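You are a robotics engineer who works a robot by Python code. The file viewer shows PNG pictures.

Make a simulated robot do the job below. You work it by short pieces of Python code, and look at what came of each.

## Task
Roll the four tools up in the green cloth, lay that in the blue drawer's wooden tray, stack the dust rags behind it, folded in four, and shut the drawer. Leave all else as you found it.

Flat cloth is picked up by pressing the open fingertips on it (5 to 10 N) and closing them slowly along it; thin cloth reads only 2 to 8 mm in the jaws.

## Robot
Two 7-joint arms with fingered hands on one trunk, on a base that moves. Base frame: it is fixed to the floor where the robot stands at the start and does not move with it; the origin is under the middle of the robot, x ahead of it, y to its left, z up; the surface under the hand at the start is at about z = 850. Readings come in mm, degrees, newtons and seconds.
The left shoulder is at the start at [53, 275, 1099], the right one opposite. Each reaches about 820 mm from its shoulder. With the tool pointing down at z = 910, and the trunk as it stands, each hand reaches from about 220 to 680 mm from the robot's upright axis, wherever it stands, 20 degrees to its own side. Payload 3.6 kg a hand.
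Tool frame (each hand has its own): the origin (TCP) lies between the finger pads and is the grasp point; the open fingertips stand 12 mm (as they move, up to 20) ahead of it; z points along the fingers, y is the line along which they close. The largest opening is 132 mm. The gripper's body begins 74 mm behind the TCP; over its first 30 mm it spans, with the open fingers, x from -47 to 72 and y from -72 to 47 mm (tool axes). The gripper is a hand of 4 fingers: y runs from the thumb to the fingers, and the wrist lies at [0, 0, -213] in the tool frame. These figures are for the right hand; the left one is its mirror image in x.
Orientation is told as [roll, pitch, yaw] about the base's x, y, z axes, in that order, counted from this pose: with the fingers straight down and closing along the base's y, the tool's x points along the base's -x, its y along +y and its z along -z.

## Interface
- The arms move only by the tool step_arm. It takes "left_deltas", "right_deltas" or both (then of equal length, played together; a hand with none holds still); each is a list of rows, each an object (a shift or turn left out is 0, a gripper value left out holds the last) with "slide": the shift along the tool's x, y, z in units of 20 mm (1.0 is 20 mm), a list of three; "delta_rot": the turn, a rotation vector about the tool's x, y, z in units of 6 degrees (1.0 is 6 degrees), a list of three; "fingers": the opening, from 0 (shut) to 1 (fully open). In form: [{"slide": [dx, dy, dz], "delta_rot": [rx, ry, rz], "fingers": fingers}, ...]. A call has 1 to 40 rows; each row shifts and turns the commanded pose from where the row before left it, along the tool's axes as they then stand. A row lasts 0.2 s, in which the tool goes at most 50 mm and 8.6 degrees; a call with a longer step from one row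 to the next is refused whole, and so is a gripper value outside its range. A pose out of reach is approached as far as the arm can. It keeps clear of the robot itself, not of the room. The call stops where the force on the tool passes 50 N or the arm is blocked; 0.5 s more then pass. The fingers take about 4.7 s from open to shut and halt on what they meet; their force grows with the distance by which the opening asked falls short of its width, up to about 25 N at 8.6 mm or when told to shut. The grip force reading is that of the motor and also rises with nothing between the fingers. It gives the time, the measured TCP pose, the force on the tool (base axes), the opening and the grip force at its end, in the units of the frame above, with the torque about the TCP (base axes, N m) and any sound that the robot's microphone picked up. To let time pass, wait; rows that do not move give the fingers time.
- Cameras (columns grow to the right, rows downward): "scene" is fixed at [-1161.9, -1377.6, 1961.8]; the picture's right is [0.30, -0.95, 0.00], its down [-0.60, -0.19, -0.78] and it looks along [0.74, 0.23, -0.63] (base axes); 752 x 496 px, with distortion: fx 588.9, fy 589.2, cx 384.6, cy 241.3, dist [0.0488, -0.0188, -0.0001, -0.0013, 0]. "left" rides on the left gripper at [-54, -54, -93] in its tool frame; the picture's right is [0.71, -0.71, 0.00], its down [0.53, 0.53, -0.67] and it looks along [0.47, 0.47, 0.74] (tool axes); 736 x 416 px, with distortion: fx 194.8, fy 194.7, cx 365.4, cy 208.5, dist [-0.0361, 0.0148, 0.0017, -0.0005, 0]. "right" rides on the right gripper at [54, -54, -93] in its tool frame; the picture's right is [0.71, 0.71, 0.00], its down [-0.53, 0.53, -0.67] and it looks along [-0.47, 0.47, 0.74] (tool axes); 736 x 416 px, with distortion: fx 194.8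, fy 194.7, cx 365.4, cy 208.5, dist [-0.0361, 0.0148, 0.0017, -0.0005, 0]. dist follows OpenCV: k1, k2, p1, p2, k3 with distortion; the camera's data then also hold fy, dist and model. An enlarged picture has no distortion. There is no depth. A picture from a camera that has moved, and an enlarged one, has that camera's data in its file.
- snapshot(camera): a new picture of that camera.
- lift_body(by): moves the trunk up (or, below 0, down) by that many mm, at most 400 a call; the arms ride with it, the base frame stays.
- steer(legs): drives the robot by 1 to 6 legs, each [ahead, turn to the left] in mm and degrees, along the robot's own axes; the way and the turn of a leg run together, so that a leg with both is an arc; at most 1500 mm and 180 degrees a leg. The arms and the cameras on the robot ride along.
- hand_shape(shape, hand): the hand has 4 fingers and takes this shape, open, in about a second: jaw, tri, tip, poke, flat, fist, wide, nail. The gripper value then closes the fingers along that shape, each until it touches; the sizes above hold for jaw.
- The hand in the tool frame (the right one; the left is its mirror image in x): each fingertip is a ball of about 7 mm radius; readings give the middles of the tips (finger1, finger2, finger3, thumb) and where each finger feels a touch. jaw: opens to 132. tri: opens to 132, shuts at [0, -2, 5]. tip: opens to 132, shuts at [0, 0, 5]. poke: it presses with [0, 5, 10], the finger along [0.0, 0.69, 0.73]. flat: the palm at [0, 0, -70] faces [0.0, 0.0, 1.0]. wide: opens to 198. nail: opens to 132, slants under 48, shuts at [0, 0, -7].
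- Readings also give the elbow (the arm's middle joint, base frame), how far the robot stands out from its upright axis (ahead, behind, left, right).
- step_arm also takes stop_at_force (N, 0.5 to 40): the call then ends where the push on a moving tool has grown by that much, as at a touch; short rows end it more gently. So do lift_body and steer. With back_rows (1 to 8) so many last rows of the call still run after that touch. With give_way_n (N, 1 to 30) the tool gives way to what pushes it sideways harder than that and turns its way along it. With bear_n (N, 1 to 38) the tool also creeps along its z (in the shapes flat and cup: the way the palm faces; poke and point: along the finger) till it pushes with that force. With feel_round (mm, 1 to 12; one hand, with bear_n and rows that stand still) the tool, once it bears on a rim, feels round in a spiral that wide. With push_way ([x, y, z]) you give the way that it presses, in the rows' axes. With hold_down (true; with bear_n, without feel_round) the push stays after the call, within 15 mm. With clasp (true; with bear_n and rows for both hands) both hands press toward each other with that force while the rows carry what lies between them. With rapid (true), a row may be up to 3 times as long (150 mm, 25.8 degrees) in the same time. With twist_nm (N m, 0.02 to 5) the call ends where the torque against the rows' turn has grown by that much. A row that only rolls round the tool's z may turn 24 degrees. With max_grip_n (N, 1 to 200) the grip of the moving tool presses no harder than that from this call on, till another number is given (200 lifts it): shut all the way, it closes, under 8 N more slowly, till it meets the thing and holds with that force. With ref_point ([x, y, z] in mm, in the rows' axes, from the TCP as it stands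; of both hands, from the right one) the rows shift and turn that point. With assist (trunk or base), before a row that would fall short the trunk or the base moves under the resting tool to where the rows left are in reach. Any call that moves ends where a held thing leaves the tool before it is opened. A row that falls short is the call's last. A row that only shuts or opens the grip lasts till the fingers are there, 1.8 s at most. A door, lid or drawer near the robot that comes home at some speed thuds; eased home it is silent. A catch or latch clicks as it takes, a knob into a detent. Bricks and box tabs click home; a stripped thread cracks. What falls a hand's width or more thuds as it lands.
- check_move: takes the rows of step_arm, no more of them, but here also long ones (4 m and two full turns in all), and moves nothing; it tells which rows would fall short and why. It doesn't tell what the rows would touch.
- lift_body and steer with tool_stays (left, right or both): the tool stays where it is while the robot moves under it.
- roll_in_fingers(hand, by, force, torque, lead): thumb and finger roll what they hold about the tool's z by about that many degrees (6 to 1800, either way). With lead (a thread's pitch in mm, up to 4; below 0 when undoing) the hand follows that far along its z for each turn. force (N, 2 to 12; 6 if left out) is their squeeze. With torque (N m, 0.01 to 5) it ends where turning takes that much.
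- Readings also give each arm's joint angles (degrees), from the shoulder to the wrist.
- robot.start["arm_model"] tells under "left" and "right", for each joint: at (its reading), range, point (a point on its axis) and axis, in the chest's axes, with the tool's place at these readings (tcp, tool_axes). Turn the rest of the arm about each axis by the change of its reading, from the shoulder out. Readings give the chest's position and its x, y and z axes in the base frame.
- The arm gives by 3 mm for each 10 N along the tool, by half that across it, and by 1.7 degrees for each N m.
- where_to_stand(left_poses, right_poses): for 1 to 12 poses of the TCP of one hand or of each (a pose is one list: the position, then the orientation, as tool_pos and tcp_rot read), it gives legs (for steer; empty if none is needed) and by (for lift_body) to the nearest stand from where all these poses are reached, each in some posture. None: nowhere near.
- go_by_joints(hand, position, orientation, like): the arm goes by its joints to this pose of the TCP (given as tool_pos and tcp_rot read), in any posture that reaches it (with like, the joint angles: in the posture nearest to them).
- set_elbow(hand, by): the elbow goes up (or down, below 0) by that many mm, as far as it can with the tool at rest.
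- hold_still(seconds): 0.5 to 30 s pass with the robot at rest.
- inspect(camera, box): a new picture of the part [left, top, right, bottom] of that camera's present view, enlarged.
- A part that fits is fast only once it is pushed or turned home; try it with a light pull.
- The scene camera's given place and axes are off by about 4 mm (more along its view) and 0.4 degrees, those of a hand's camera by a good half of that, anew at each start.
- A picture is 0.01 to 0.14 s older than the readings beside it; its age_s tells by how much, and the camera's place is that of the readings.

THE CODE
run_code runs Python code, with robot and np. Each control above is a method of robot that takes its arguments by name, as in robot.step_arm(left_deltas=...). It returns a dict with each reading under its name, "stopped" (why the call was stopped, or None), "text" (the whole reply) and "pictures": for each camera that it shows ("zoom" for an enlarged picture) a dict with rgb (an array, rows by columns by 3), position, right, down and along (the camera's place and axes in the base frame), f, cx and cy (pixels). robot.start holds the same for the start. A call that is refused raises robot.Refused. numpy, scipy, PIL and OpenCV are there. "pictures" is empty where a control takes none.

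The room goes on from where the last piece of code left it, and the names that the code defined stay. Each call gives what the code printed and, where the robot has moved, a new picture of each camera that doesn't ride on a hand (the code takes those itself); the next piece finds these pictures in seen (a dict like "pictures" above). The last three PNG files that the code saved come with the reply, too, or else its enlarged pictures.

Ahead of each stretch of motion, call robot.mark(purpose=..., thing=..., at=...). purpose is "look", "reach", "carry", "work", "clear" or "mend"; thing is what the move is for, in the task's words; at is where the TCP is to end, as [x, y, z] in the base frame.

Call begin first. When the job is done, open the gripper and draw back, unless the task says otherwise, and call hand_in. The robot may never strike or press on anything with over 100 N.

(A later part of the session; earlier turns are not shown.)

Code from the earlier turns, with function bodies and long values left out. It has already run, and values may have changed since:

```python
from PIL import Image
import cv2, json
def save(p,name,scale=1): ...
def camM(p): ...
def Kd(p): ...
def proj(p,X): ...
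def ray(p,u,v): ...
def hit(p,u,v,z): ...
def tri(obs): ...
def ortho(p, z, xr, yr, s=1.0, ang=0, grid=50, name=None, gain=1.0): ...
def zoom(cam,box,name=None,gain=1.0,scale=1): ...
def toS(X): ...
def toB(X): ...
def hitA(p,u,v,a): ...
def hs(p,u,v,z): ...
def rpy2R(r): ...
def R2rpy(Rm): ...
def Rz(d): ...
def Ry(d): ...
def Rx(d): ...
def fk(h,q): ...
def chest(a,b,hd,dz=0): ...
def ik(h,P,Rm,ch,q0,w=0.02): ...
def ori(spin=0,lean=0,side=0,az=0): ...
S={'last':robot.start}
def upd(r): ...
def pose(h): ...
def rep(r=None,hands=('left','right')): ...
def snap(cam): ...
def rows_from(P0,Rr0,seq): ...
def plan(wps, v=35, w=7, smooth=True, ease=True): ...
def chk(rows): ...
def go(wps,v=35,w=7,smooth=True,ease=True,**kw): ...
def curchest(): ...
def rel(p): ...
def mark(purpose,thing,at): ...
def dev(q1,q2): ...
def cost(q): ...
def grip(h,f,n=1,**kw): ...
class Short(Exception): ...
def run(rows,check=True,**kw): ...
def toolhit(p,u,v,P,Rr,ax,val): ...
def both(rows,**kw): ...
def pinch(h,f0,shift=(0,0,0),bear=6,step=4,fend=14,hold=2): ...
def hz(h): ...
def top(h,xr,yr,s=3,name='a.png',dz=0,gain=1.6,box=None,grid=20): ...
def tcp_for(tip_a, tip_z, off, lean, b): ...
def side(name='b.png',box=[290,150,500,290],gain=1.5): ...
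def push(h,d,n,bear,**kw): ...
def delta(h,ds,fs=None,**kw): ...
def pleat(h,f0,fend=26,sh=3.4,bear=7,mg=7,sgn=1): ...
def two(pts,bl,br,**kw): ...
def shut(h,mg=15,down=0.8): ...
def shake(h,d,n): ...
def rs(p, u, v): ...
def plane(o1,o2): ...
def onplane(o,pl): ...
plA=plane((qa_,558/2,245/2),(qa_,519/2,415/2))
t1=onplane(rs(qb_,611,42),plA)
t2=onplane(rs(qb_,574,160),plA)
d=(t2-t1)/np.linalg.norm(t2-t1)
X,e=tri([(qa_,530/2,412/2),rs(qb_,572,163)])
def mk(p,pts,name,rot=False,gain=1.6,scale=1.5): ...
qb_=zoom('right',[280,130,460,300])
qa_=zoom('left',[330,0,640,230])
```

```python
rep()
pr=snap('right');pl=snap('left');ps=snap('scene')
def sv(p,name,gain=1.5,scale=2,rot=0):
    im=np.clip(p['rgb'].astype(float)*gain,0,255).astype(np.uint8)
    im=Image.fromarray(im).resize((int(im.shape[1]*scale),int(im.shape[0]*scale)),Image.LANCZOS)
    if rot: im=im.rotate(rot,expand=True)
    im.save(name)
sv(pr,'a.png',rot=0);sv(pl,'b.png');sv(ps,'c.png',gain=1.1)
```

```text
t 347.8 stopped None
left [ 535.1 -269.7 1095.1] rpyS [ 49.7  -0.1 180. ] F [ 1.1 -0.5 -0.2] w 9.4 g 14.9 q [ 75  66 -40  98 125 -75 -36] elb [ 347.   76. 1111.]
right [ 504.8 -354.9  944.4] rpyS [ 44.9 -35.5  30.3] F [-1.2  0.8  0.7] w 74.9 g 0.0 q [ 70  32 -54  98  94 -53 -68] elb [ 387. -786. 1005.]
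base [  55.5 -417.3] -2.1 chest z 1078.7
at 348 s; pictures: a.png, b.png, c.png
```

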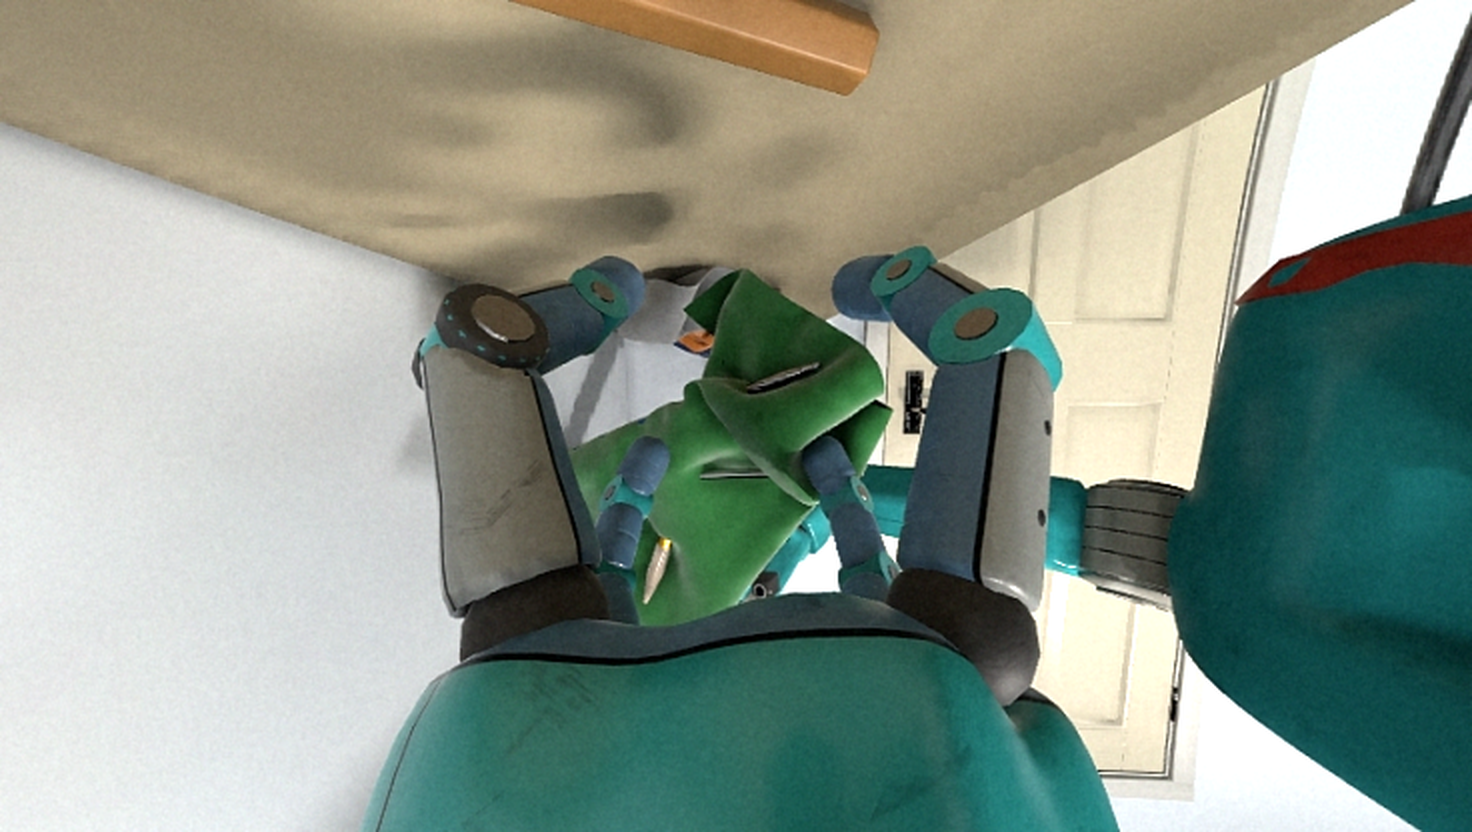

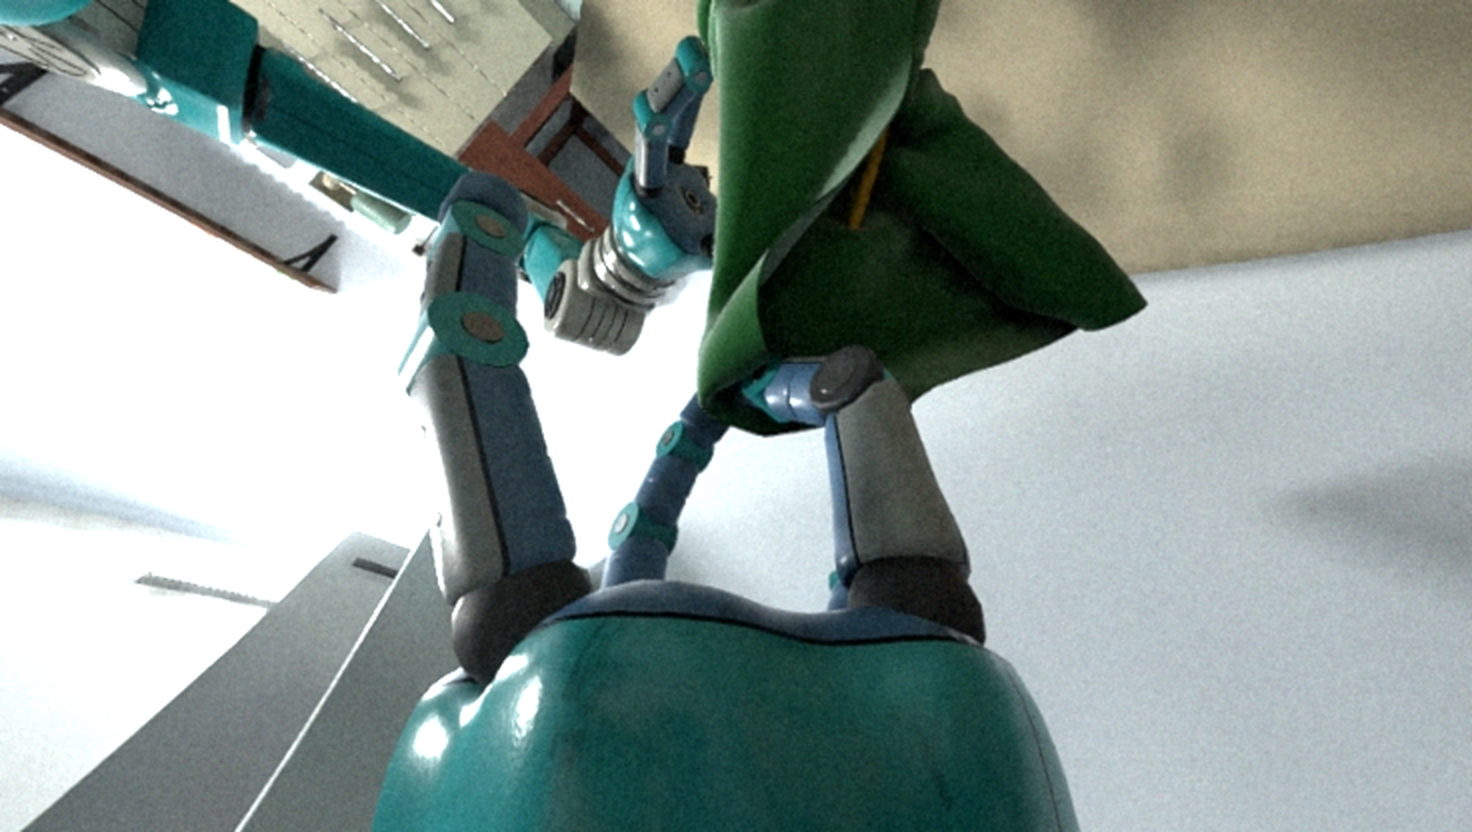

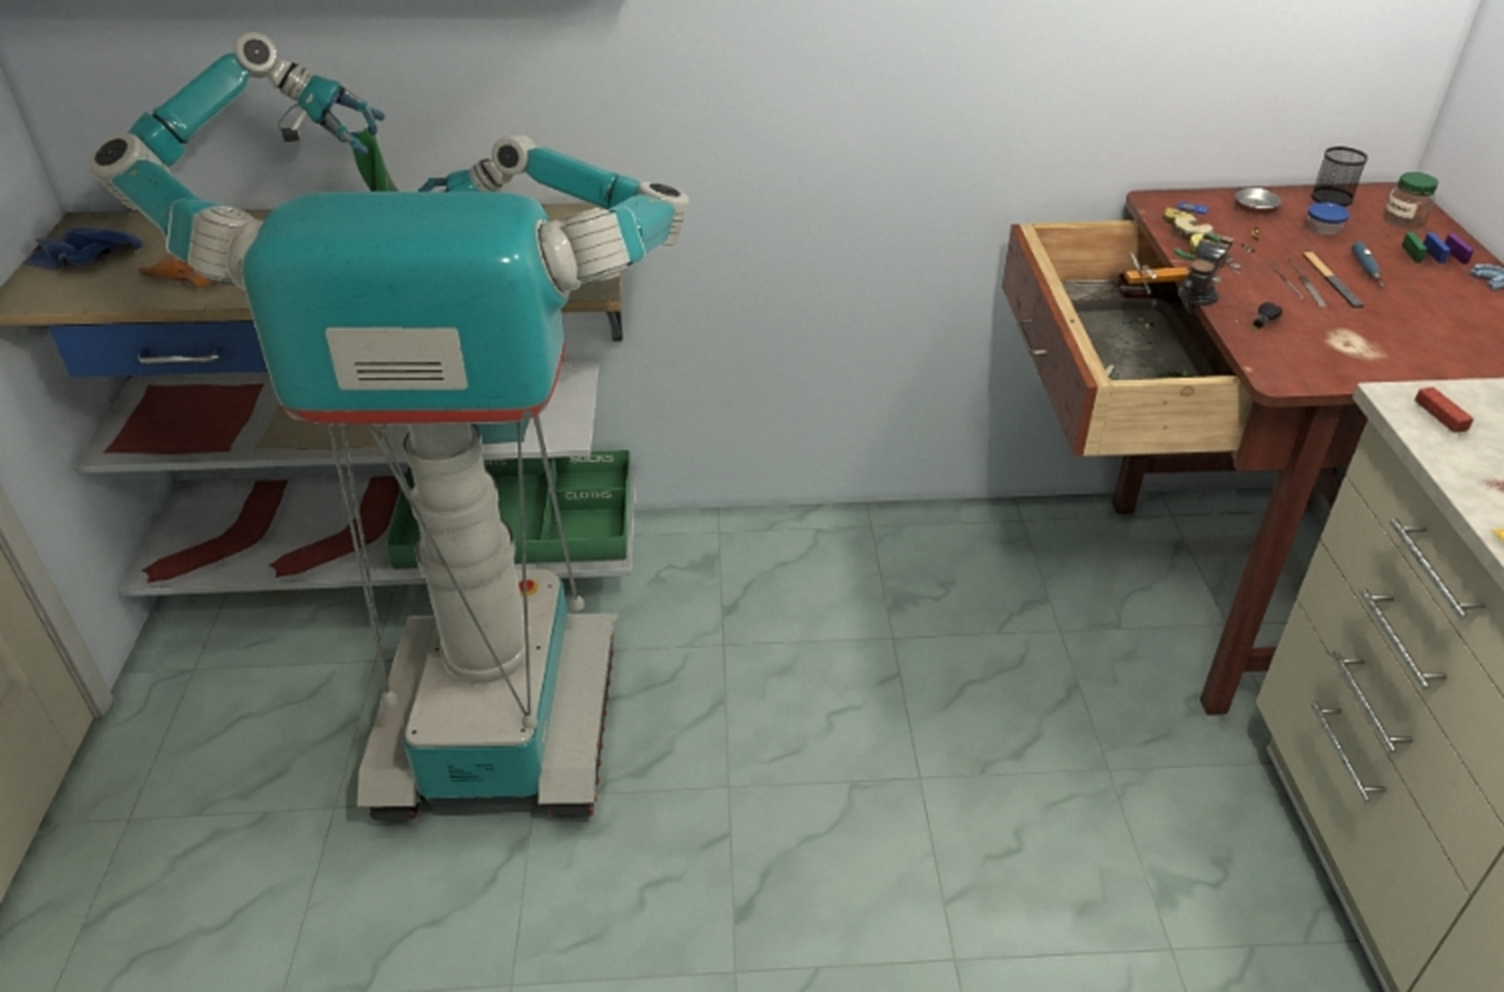

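```python
p1=side('a.png',box=[260,115,480,325],gain=1.7)
im=np.clip(p1['rgb'][::-1,::-1].astype(float)*1.7,0,255).astype(np.uint8);print(im.shape)
Image.fromarray(im).resize((im.shape[1]*2,im.shape[0]*2),Image.LANCZOS).save('a.png')
p2=zoom('left',[330,0,600,220],'b.png',gain=2.2,scale=2)
```

```text
(416, 736, 3)
at 348 s; pictures: a.png, b.png
```

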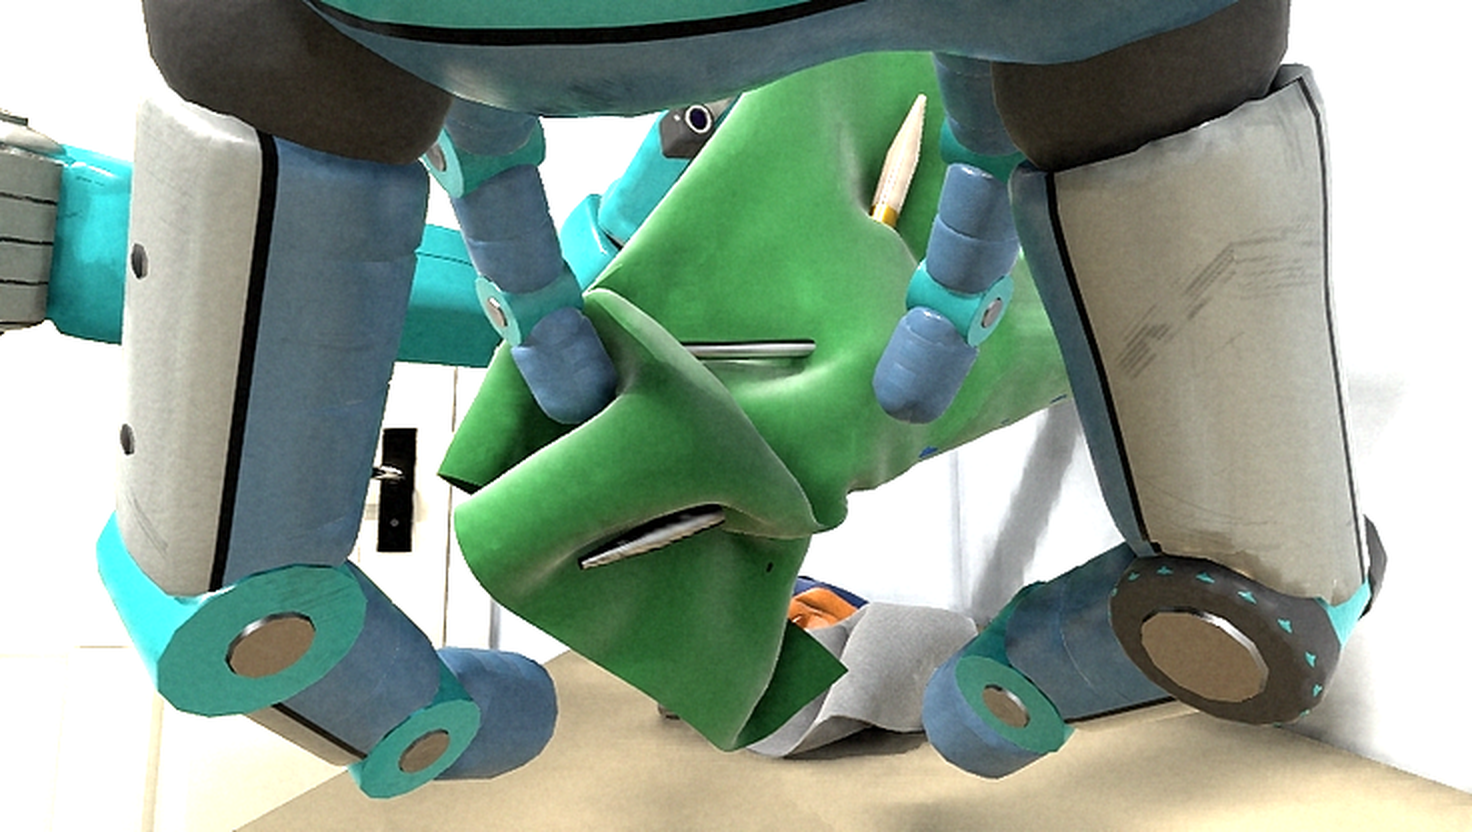

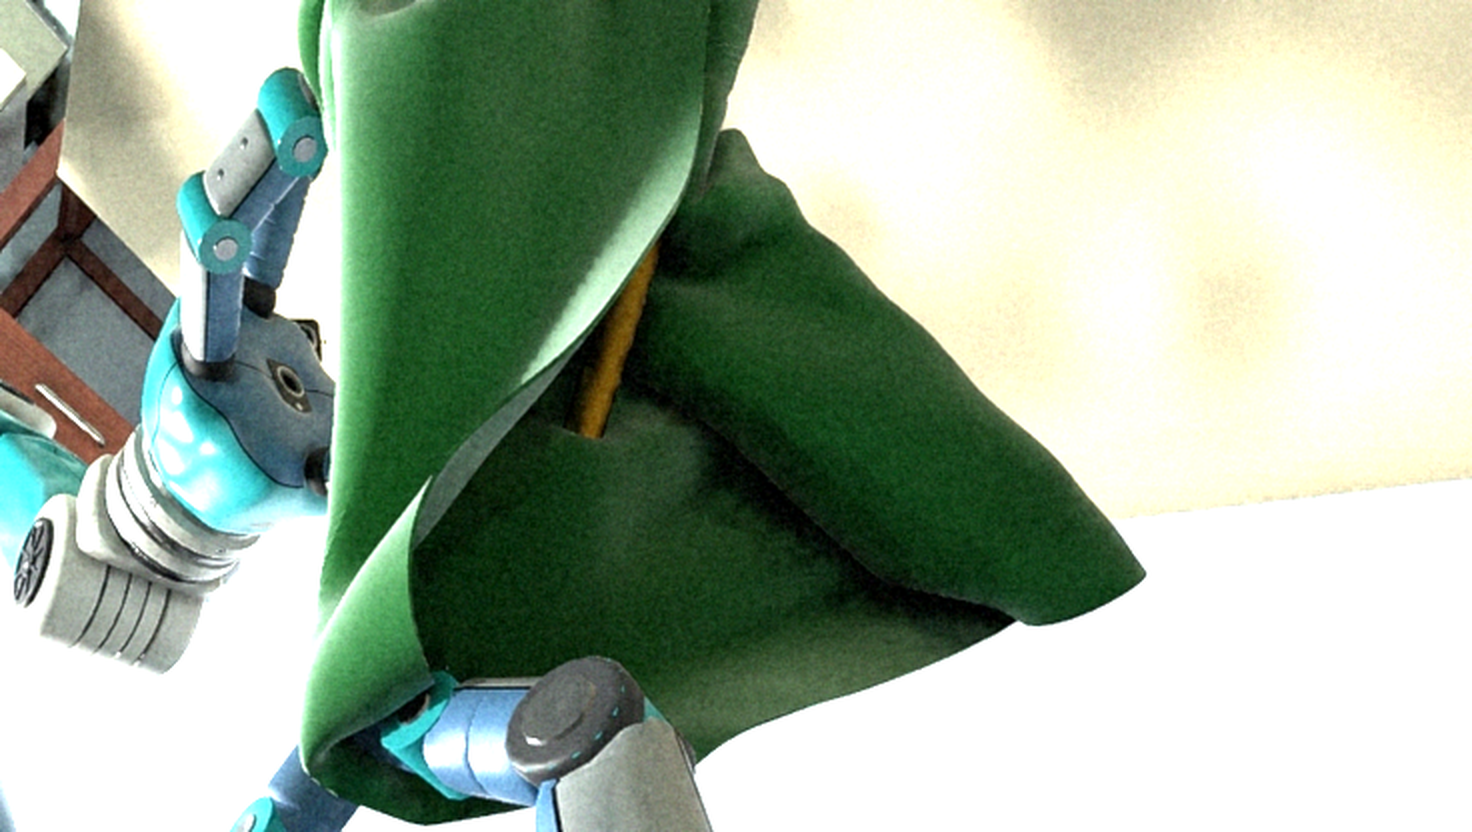

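```python
pA=p1
mark('mend','green cloth with the tools',[505,-345,962])
r=go({'left':[([535,-270,1135],None,None)],'right':[([503,-350,965],ori(30,0,78),75)]},v=18,w=5)
rep()
pB=side('a.png',box=[260,115,480,325],gain=1.7)
im=np.clip(pB['rgb'][::-1,::-1].astype(float)*1.5,0,255).astype(np.uint8)
Image.fromarray(im).resize((im.shape[1]*2,im.shape[0]*2),Image.LANCZOS).save('a.png')
```

```text
t 349.5 stopped None
left [ 535.1 -270.3 1135.6] rpyS [  49.8   -0.1 -179.9] F [ 1.1 -0.1 -0.3] w 9.4 g 15.8 q [ 80  65 -38  94 126 -79 -34] elb [ 355.   66. 1129.]
right [ 503.7 -350.2  965.1] rpyS [ 76.4 -29.    7. ] F [-1.3  1.1  1.2] w 74.9 g 0.0 q [ 56  29 -45  99 104 -41 -72] elb [ 354. -793.  933.]
base [  55.5 -417.3] -2.1 chest z 1078.4
at 350 s; pictures: scene, a.png
```

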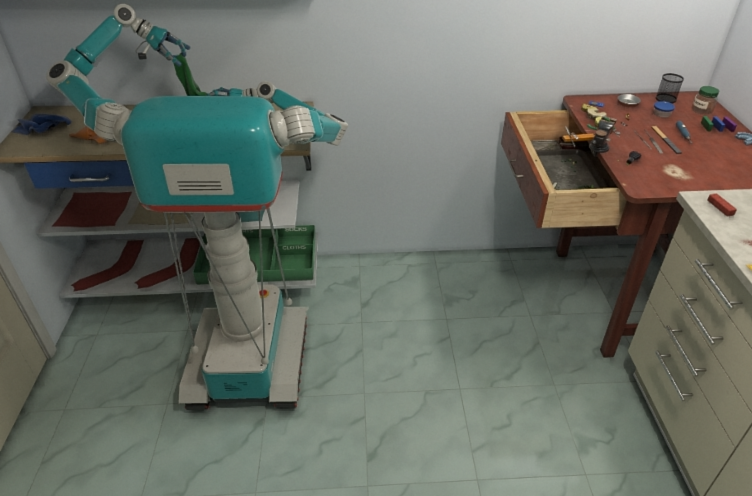

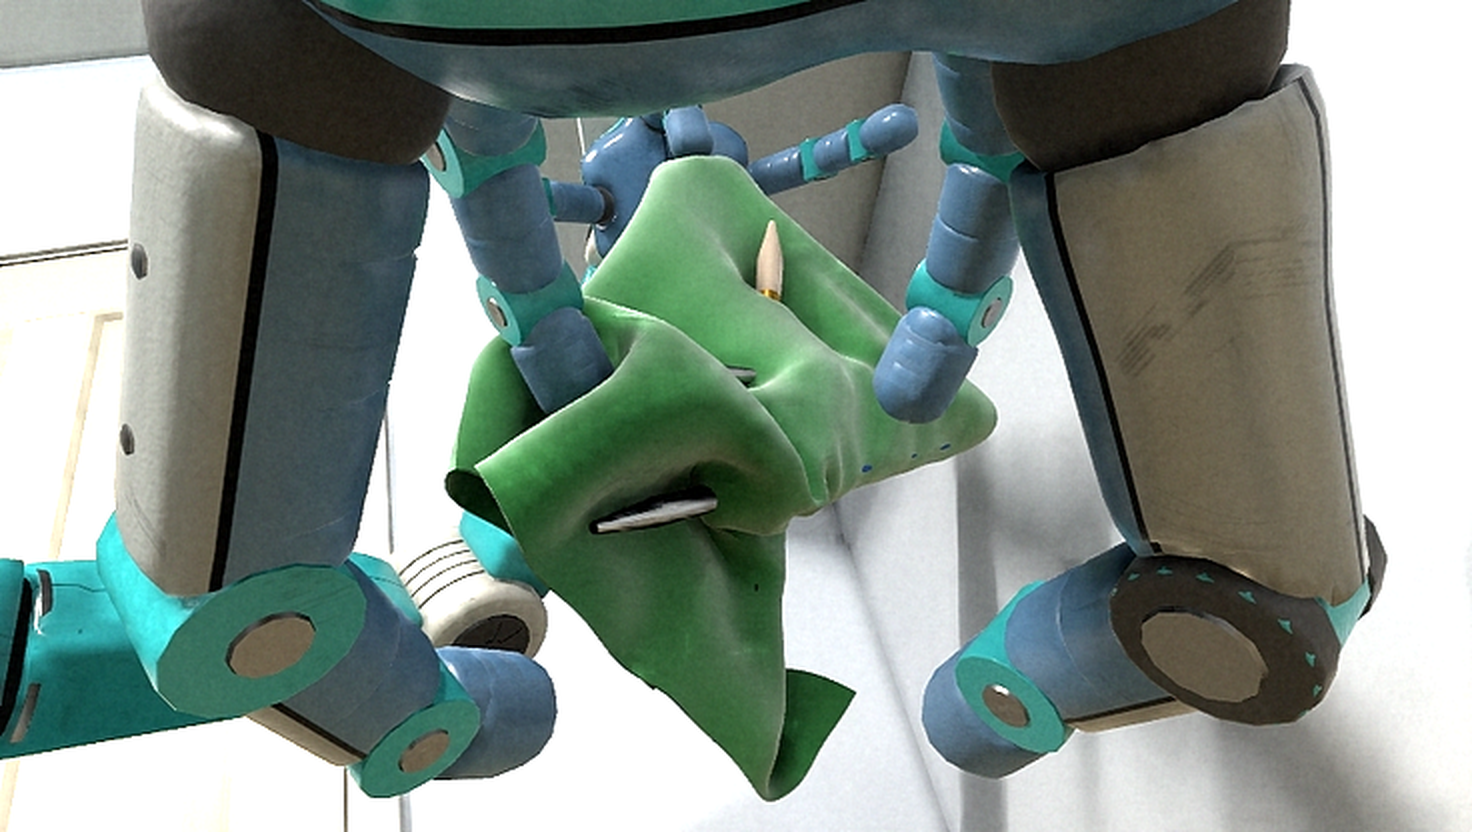

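```python
import copy
pA2=copy.copy(pA);pA2['position']=np.array(pA['position'])+toB(np.array([0,-0.6,40.5]))
def uv(x,y): return 735.5-x/2,415.5-y/2
pairs={'blue tip':((582,566),(592,528)),'blue entry':((724,514),(716,500)),'black speck':((768,567),(756,587)),'low corner':((735,750),(772,800)),'flap corner':((847,670),(856,691)),
'brush tip':((921,95),(772,220)),'blue speck':((930,452),(868,468)),'left corner':((455,512),(475,468)),'corner2':((440,473),(447,478)),'red entry':((815,348),(757,375))}
for k,(a,b) in pairs.items():
    X,e=tri([(pA2,*uv(*a)),(pB,*uv(*b))]);print(k,toS(X).round(),np.round(e,1))
print(toS(pB['position']))
P,Rr=pose('right')
for t in S['last']['right_fingertips']: print(toS(P+Rr@np.array(t)).round())
```

```text
blue tip [ 476. -336.  973.] [2.2 2.2]
blue entry [ 501. -316.  983.] [2.2 2.2]
black speck [ 509. -288.  972.] [0.9 0.9]
low corner [ 501. -282.  928.] [0.7 0.7]
flap corner [ 529. -273.  946.] [0.3 0.3]
brush tip [ 553. -271. 1107.] [0.3 0.3]
blue speck [ 552. -274. 1003.] [0.2 0.2]
left corner [ 459. -350.  982.] [3.5 3.5]
corner2 [ 451. -337.  989.] [3.9 3.9]
red entry [ 521. -300. 1023.] [2.2 2.2]
[ 484.9 -456.3  912.7]
[ 466. -350.  943.]
[ 482. -337. 1002.]
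[ 542. -341.  985.]
[ 526. -353.  927.]
at 350 s; pictures: none, as the robot has not moved
```

```python
mark('mend','green cloth with the tools',[505,-284,955])
r=go({'left':[([535,-270,1145],None,None),(None,None,None)],'right':[([503,-335,948],None,62),([505,-284,955],None,62)]},v=14,w=5)
rep()
def sideb(name='a.png',box=[260,115,480,325],gain=1.5):
    p=zoom('right',box);im=np.clip(p['rgb'][::-1,::-1].astype(float)*gain,0,255).astype(np.uint8)
    Image.fromarray(im).resize((im.shape[1]*2,im.shape[0]*2),Image.LANCZOS).save(name);return p
pC=sideb()
```

```text
t 352.0 stopped None
left [ 535.  -269.6 1144.5] rpyS [  49.8   -0.1 -179.9] F [ 1.1 -0.6 -0.3] w 9.4 g 15.0 q [ 81  65 -38  93 127 -80 -34] elb [ 355.   65. 1134.]
right [ 504.9 -283.9  955. ] rpyS [ 76.3 -29.    7.1] F [-1.5  1.   1.1] w 61.9 g 0.0 q [ 60  19 -49  91  99 -38 -70] elb [ 368. -737.  933.]
base [  55.4 -417.3] -2.1 chest z 1078.3
at 353 s; pictures: scene, a.png
```

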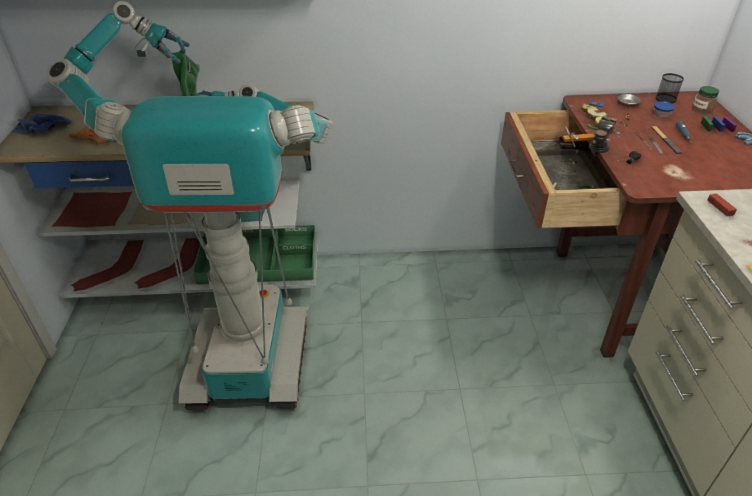

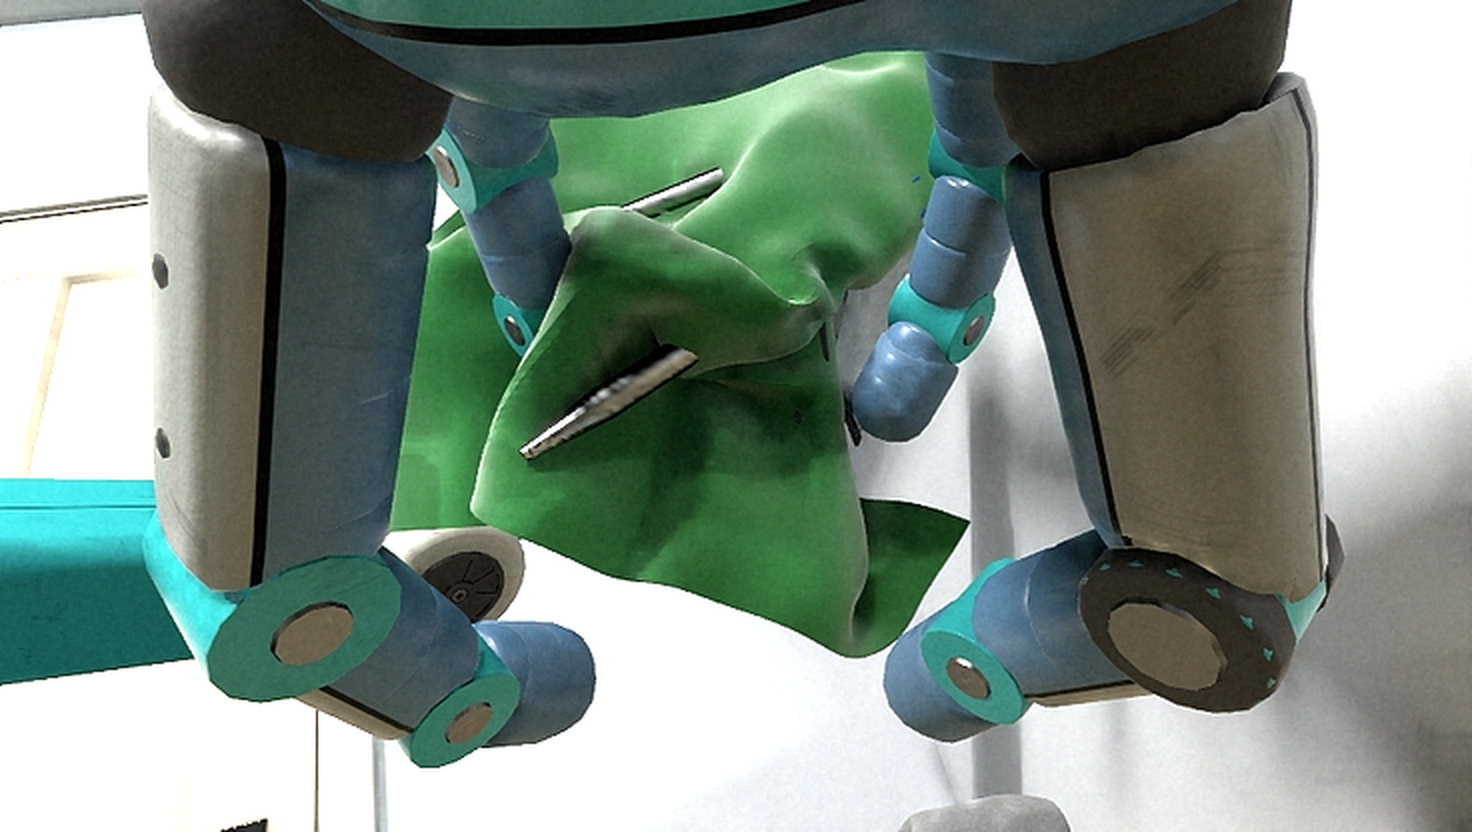

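```python
for k,(x,y,z) in {'speck':(797,417,982),'low':(850,657,938),'flap':(970,521,956),'blue tip':(524,455,983)}.items():
    print(k,hs(pC,*uv(x,y),z).round())
pl=snap('left');sv(pl,'b.png',gain=1.8)
P,Rr=pose('right')
for t in S['last']['right_fingertips']: print(toS(P+Rr@np.array(t)).round())
```

```text
speck [ 523. -261.  982.]
low [ 524. -235.  938.]
flap [ 555. -248.  956.]
blue tip [ 469. -265.  983.]
[ 472. -283.  935.]
[ 486. -273.  987.]
[ 538. -275.  973.]
[ 524. -286.  922.]
at 353 s; pictures: b.png
```

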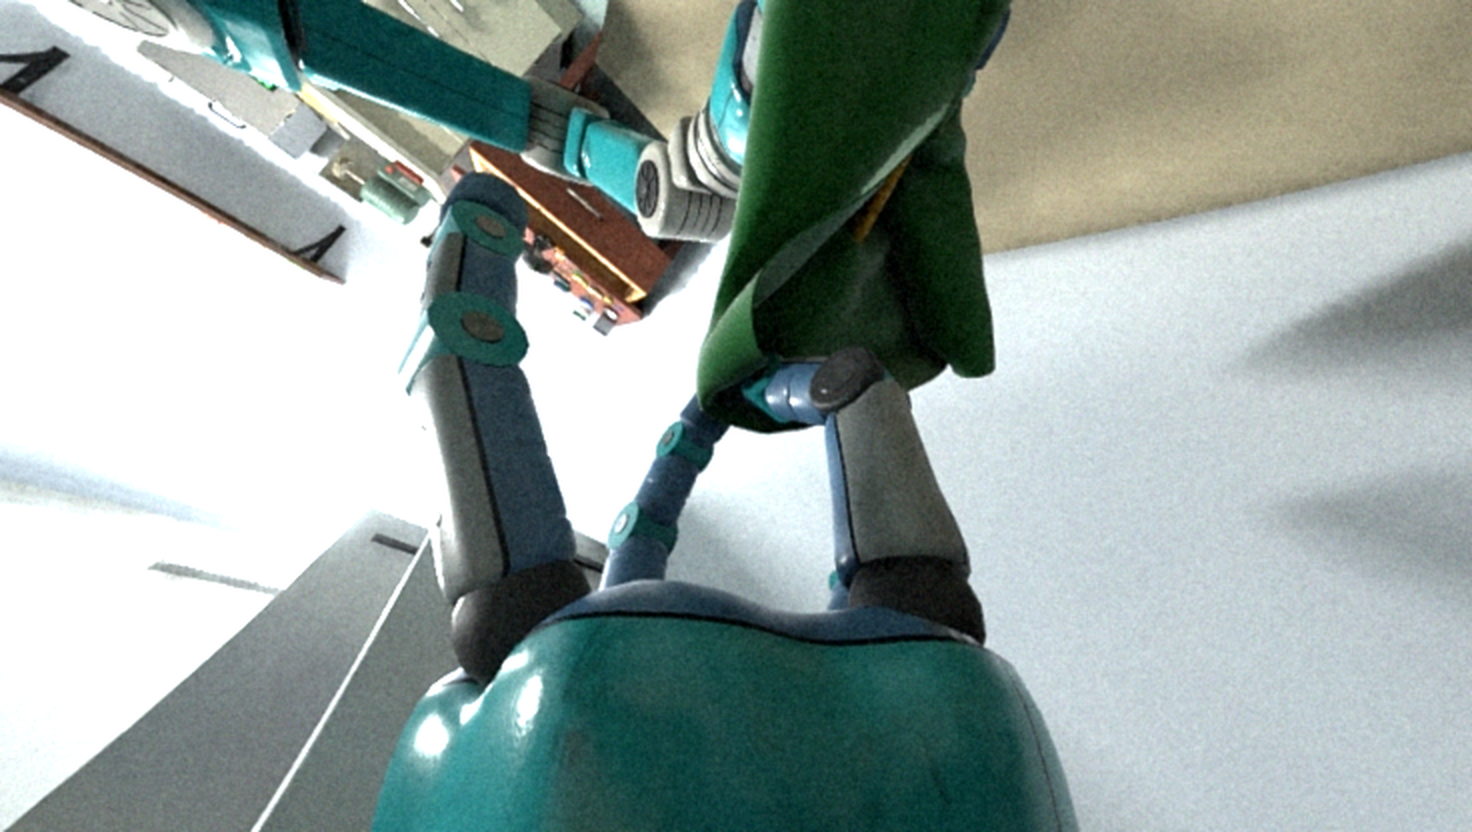

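```python
mark('mend','green cloth with the tools',[519,-262,943])
r=go({'right':[([514,-282,941],None,62),([519,-262,943],None,62)]},v=12,w=5)
rep()
pD=sideb()
for k,(x,y,z) in {'speck':(797,417,982)}.items(): pass
```

```text
t 354.0 stopped None
left [ 535.  -269.6 1144.5] rpyS [  49.8   -0.1 -179.9] F [ 1.4 -0.5 -0.5] w 9.4 g 15.4 q [ 81  65 -38  93 127 -80 -34] elb [ 355.   65. 1134.]
right [ 518.6 -261.6  943. ] rpyS [ 76.3 -28.9   7.1] F [-1.3  1.   1. ] w 61.9 g 0.0 q [ 61  15 -50  83 102 -38 -76] elb [ 371. -712.  933.]
base [  55.4 -417.3] -2.1 chest z 1078.8
at 355 s; pictures: scene, a.png
```

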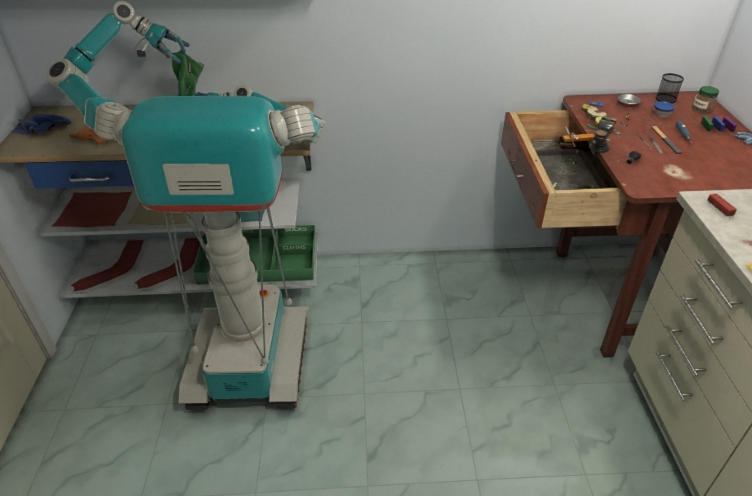

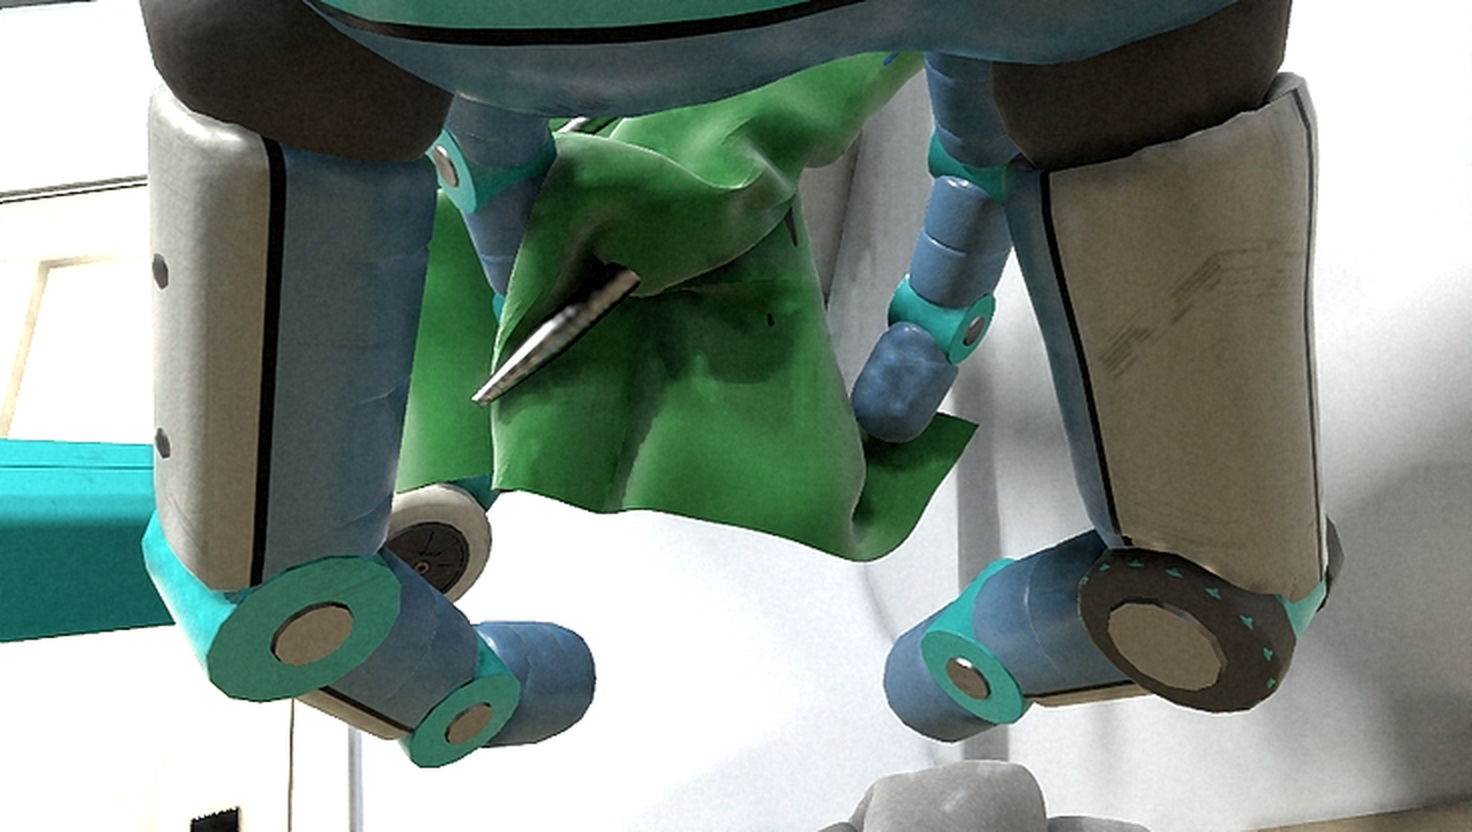

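```python
for k,(x,y,z) in {'speck':(771,320,982),'low':(862,560,941),'flap':(978,424,957),'blue tip':(478,402,980),'skirt':(495,488,965)}.items():
    print(k,[hs(pD,*uv(x,y),z+d).round() for d in (-6,0,6)])
P,Rr=pose('right')
for t in S['last']['right_fingertips']: print(toS(P+Rr@np.array(t)).round())
print(toS(pD['position']))
for k,a,b in [('speck',(797,417),(771,320)),('low',(850,657),(862,560)),('flap',(970,521),(978,424)),('tip',(524,455),(478,402))]:
    X,e=tri([(pC,*uv(*a)),(pD,*uv(*b))]);print(k,toS(X).round(),np.round(e,1))
ps=zoom('scene',[130,20,270,120],'b.png',gain=1.3,scale=1.5)
```

```text
speck [array([ 531., -263.,  976.]), array([ 534., -256.,  982.]), array([ 536., -248.,  988.])]
low [array([ 538., -243.,  935.]), array([ 543., -226.,  941.]), array([ 549., -209.,  947.])]
flap [array([ 564., -255.,  951.]), array([ 570., -243.,  957.]), array([ 577., -232.,  963.])]
blue tip [array([ 479., -257.,  974.]), array([ 477., -249.,  980.]), array([ 475., -241.,  986.])]
skirt [array([ 479., -253.,  959.]), array([ 477., -243.,  965.]), array([ 475., -233.,  971.])]
[ 486. -260.  923.]
[ 500. -250.  975.]
[ 552. -253.  961.]
[ 538. -263.  910.]
[ 500.  -367.8  890.9]
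speck [ 535. -236.  997.] [4.4 4.4]
low [ 520. -281.  925.] [7.3 7.3]
flap [ 554. -263.  948.] [5.7 5.7]
tip [ 451. -120. 1077.] [1.5 1.5]
at 355 s; pictures: b.png
```

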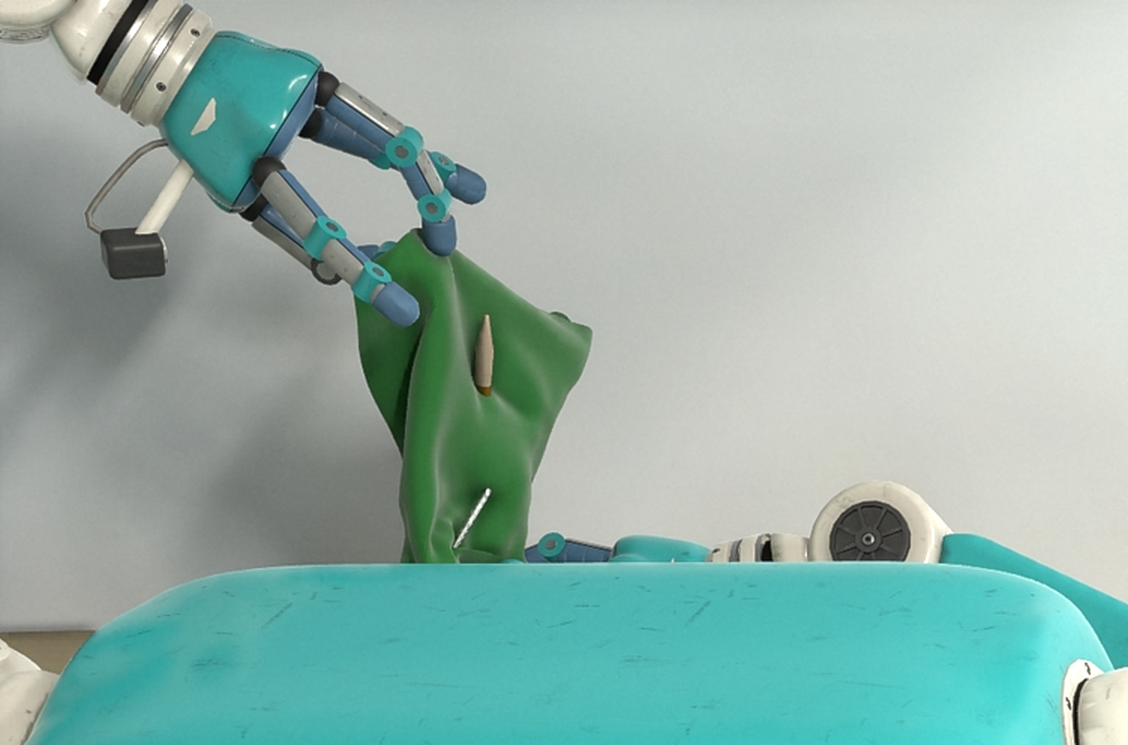

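```python
r=delta('right',[[2,2.5,2.5]]*4,[55,48,41,34],max_grip_n=12)
r=grip('right',34,n=2)
rep(hands=['right'])
pE=sideb()
```

```text
t 357.5 stopped None
right [ 526.7 -251.9  953.1] rpyS [ 76.3 -28.9   7. ] F [-1.7  1.1  1.2] w 25.6 g 0.8 q [ 63  13 -49  80 102 -38 -76] elb [ 376. -700.  942.]
base [  55.5 -417.3] -2.1 chest z 1078.8
at 357 s; pictures: scene, a.png
```

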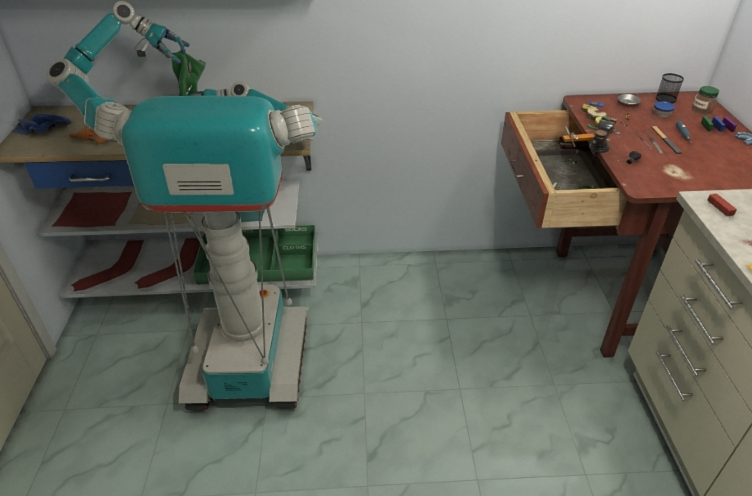

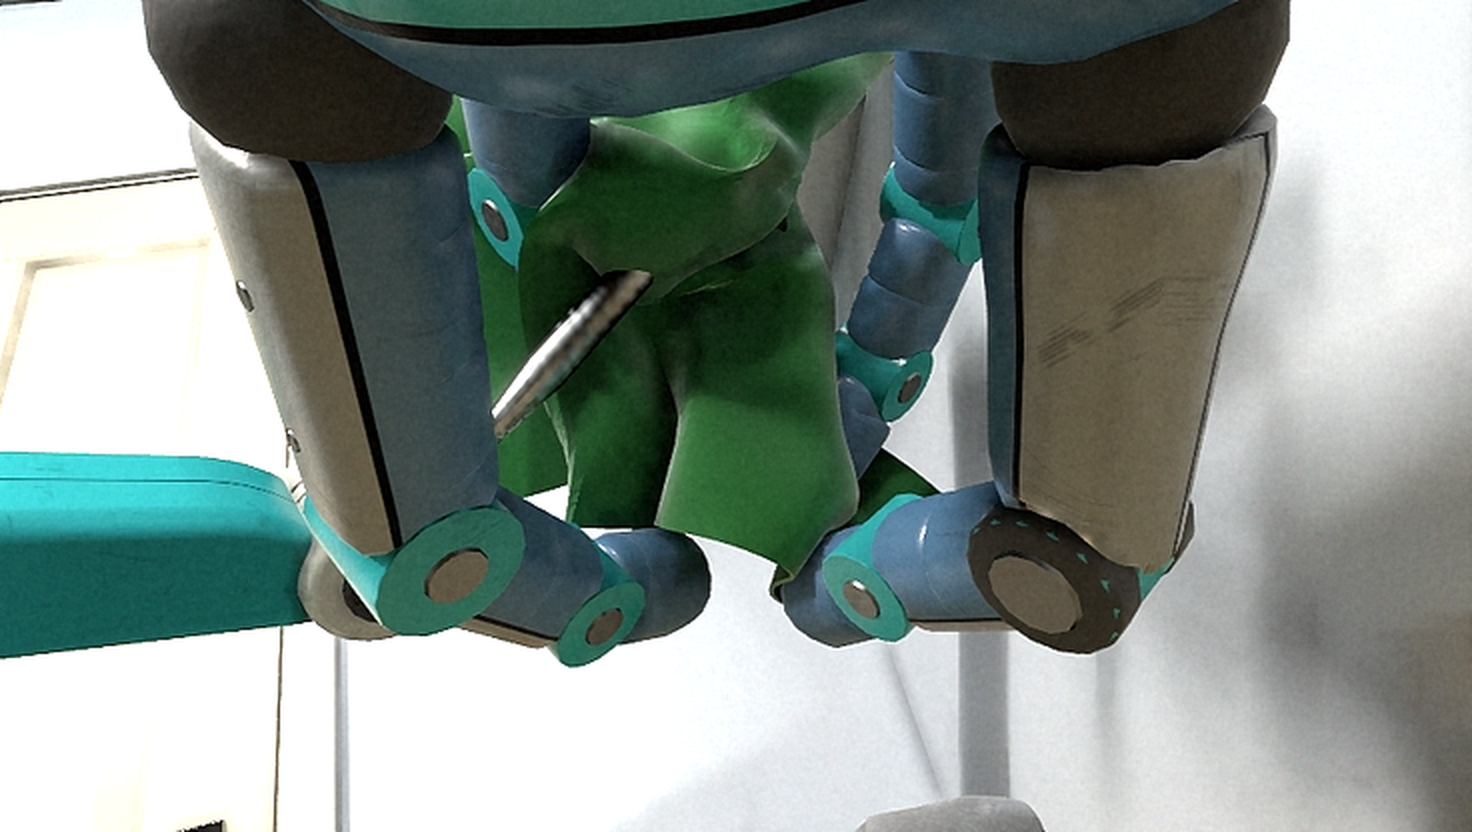

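```python
r=upd(robot.step_arm(right_deltas=[{'fingers':0},{'fingers':0},{}],max_grip_n=15))
rep(hands=['right']);print(np.round(r['right_fingertips'],1))
pE=sideb()
ps=zoom('scene',[130,20,270,120],'b.png',gain=1.3,scale=1.5)
```

```text
t 358.6 stopped None
right [ 526.8 -251.8  953.1] rpyS [ 76.3 -28.9   7. ] F [-1.5  1.2  1.1] w 17.3 g 6.3 q [ 63  13 -49  80 102 -38 -76] elb [ 376. -700.  942.]
base [  55.5 -417.3] -2.1 chest z 1078.8
[[  7.2   0.5   1.2]
 [  0.    8.3   1.9]
 [ -8.9   0.    2.9]
 [  0.1 -11.    3.3]]
at 360 s; pictures: scene, a.png, b.png
```

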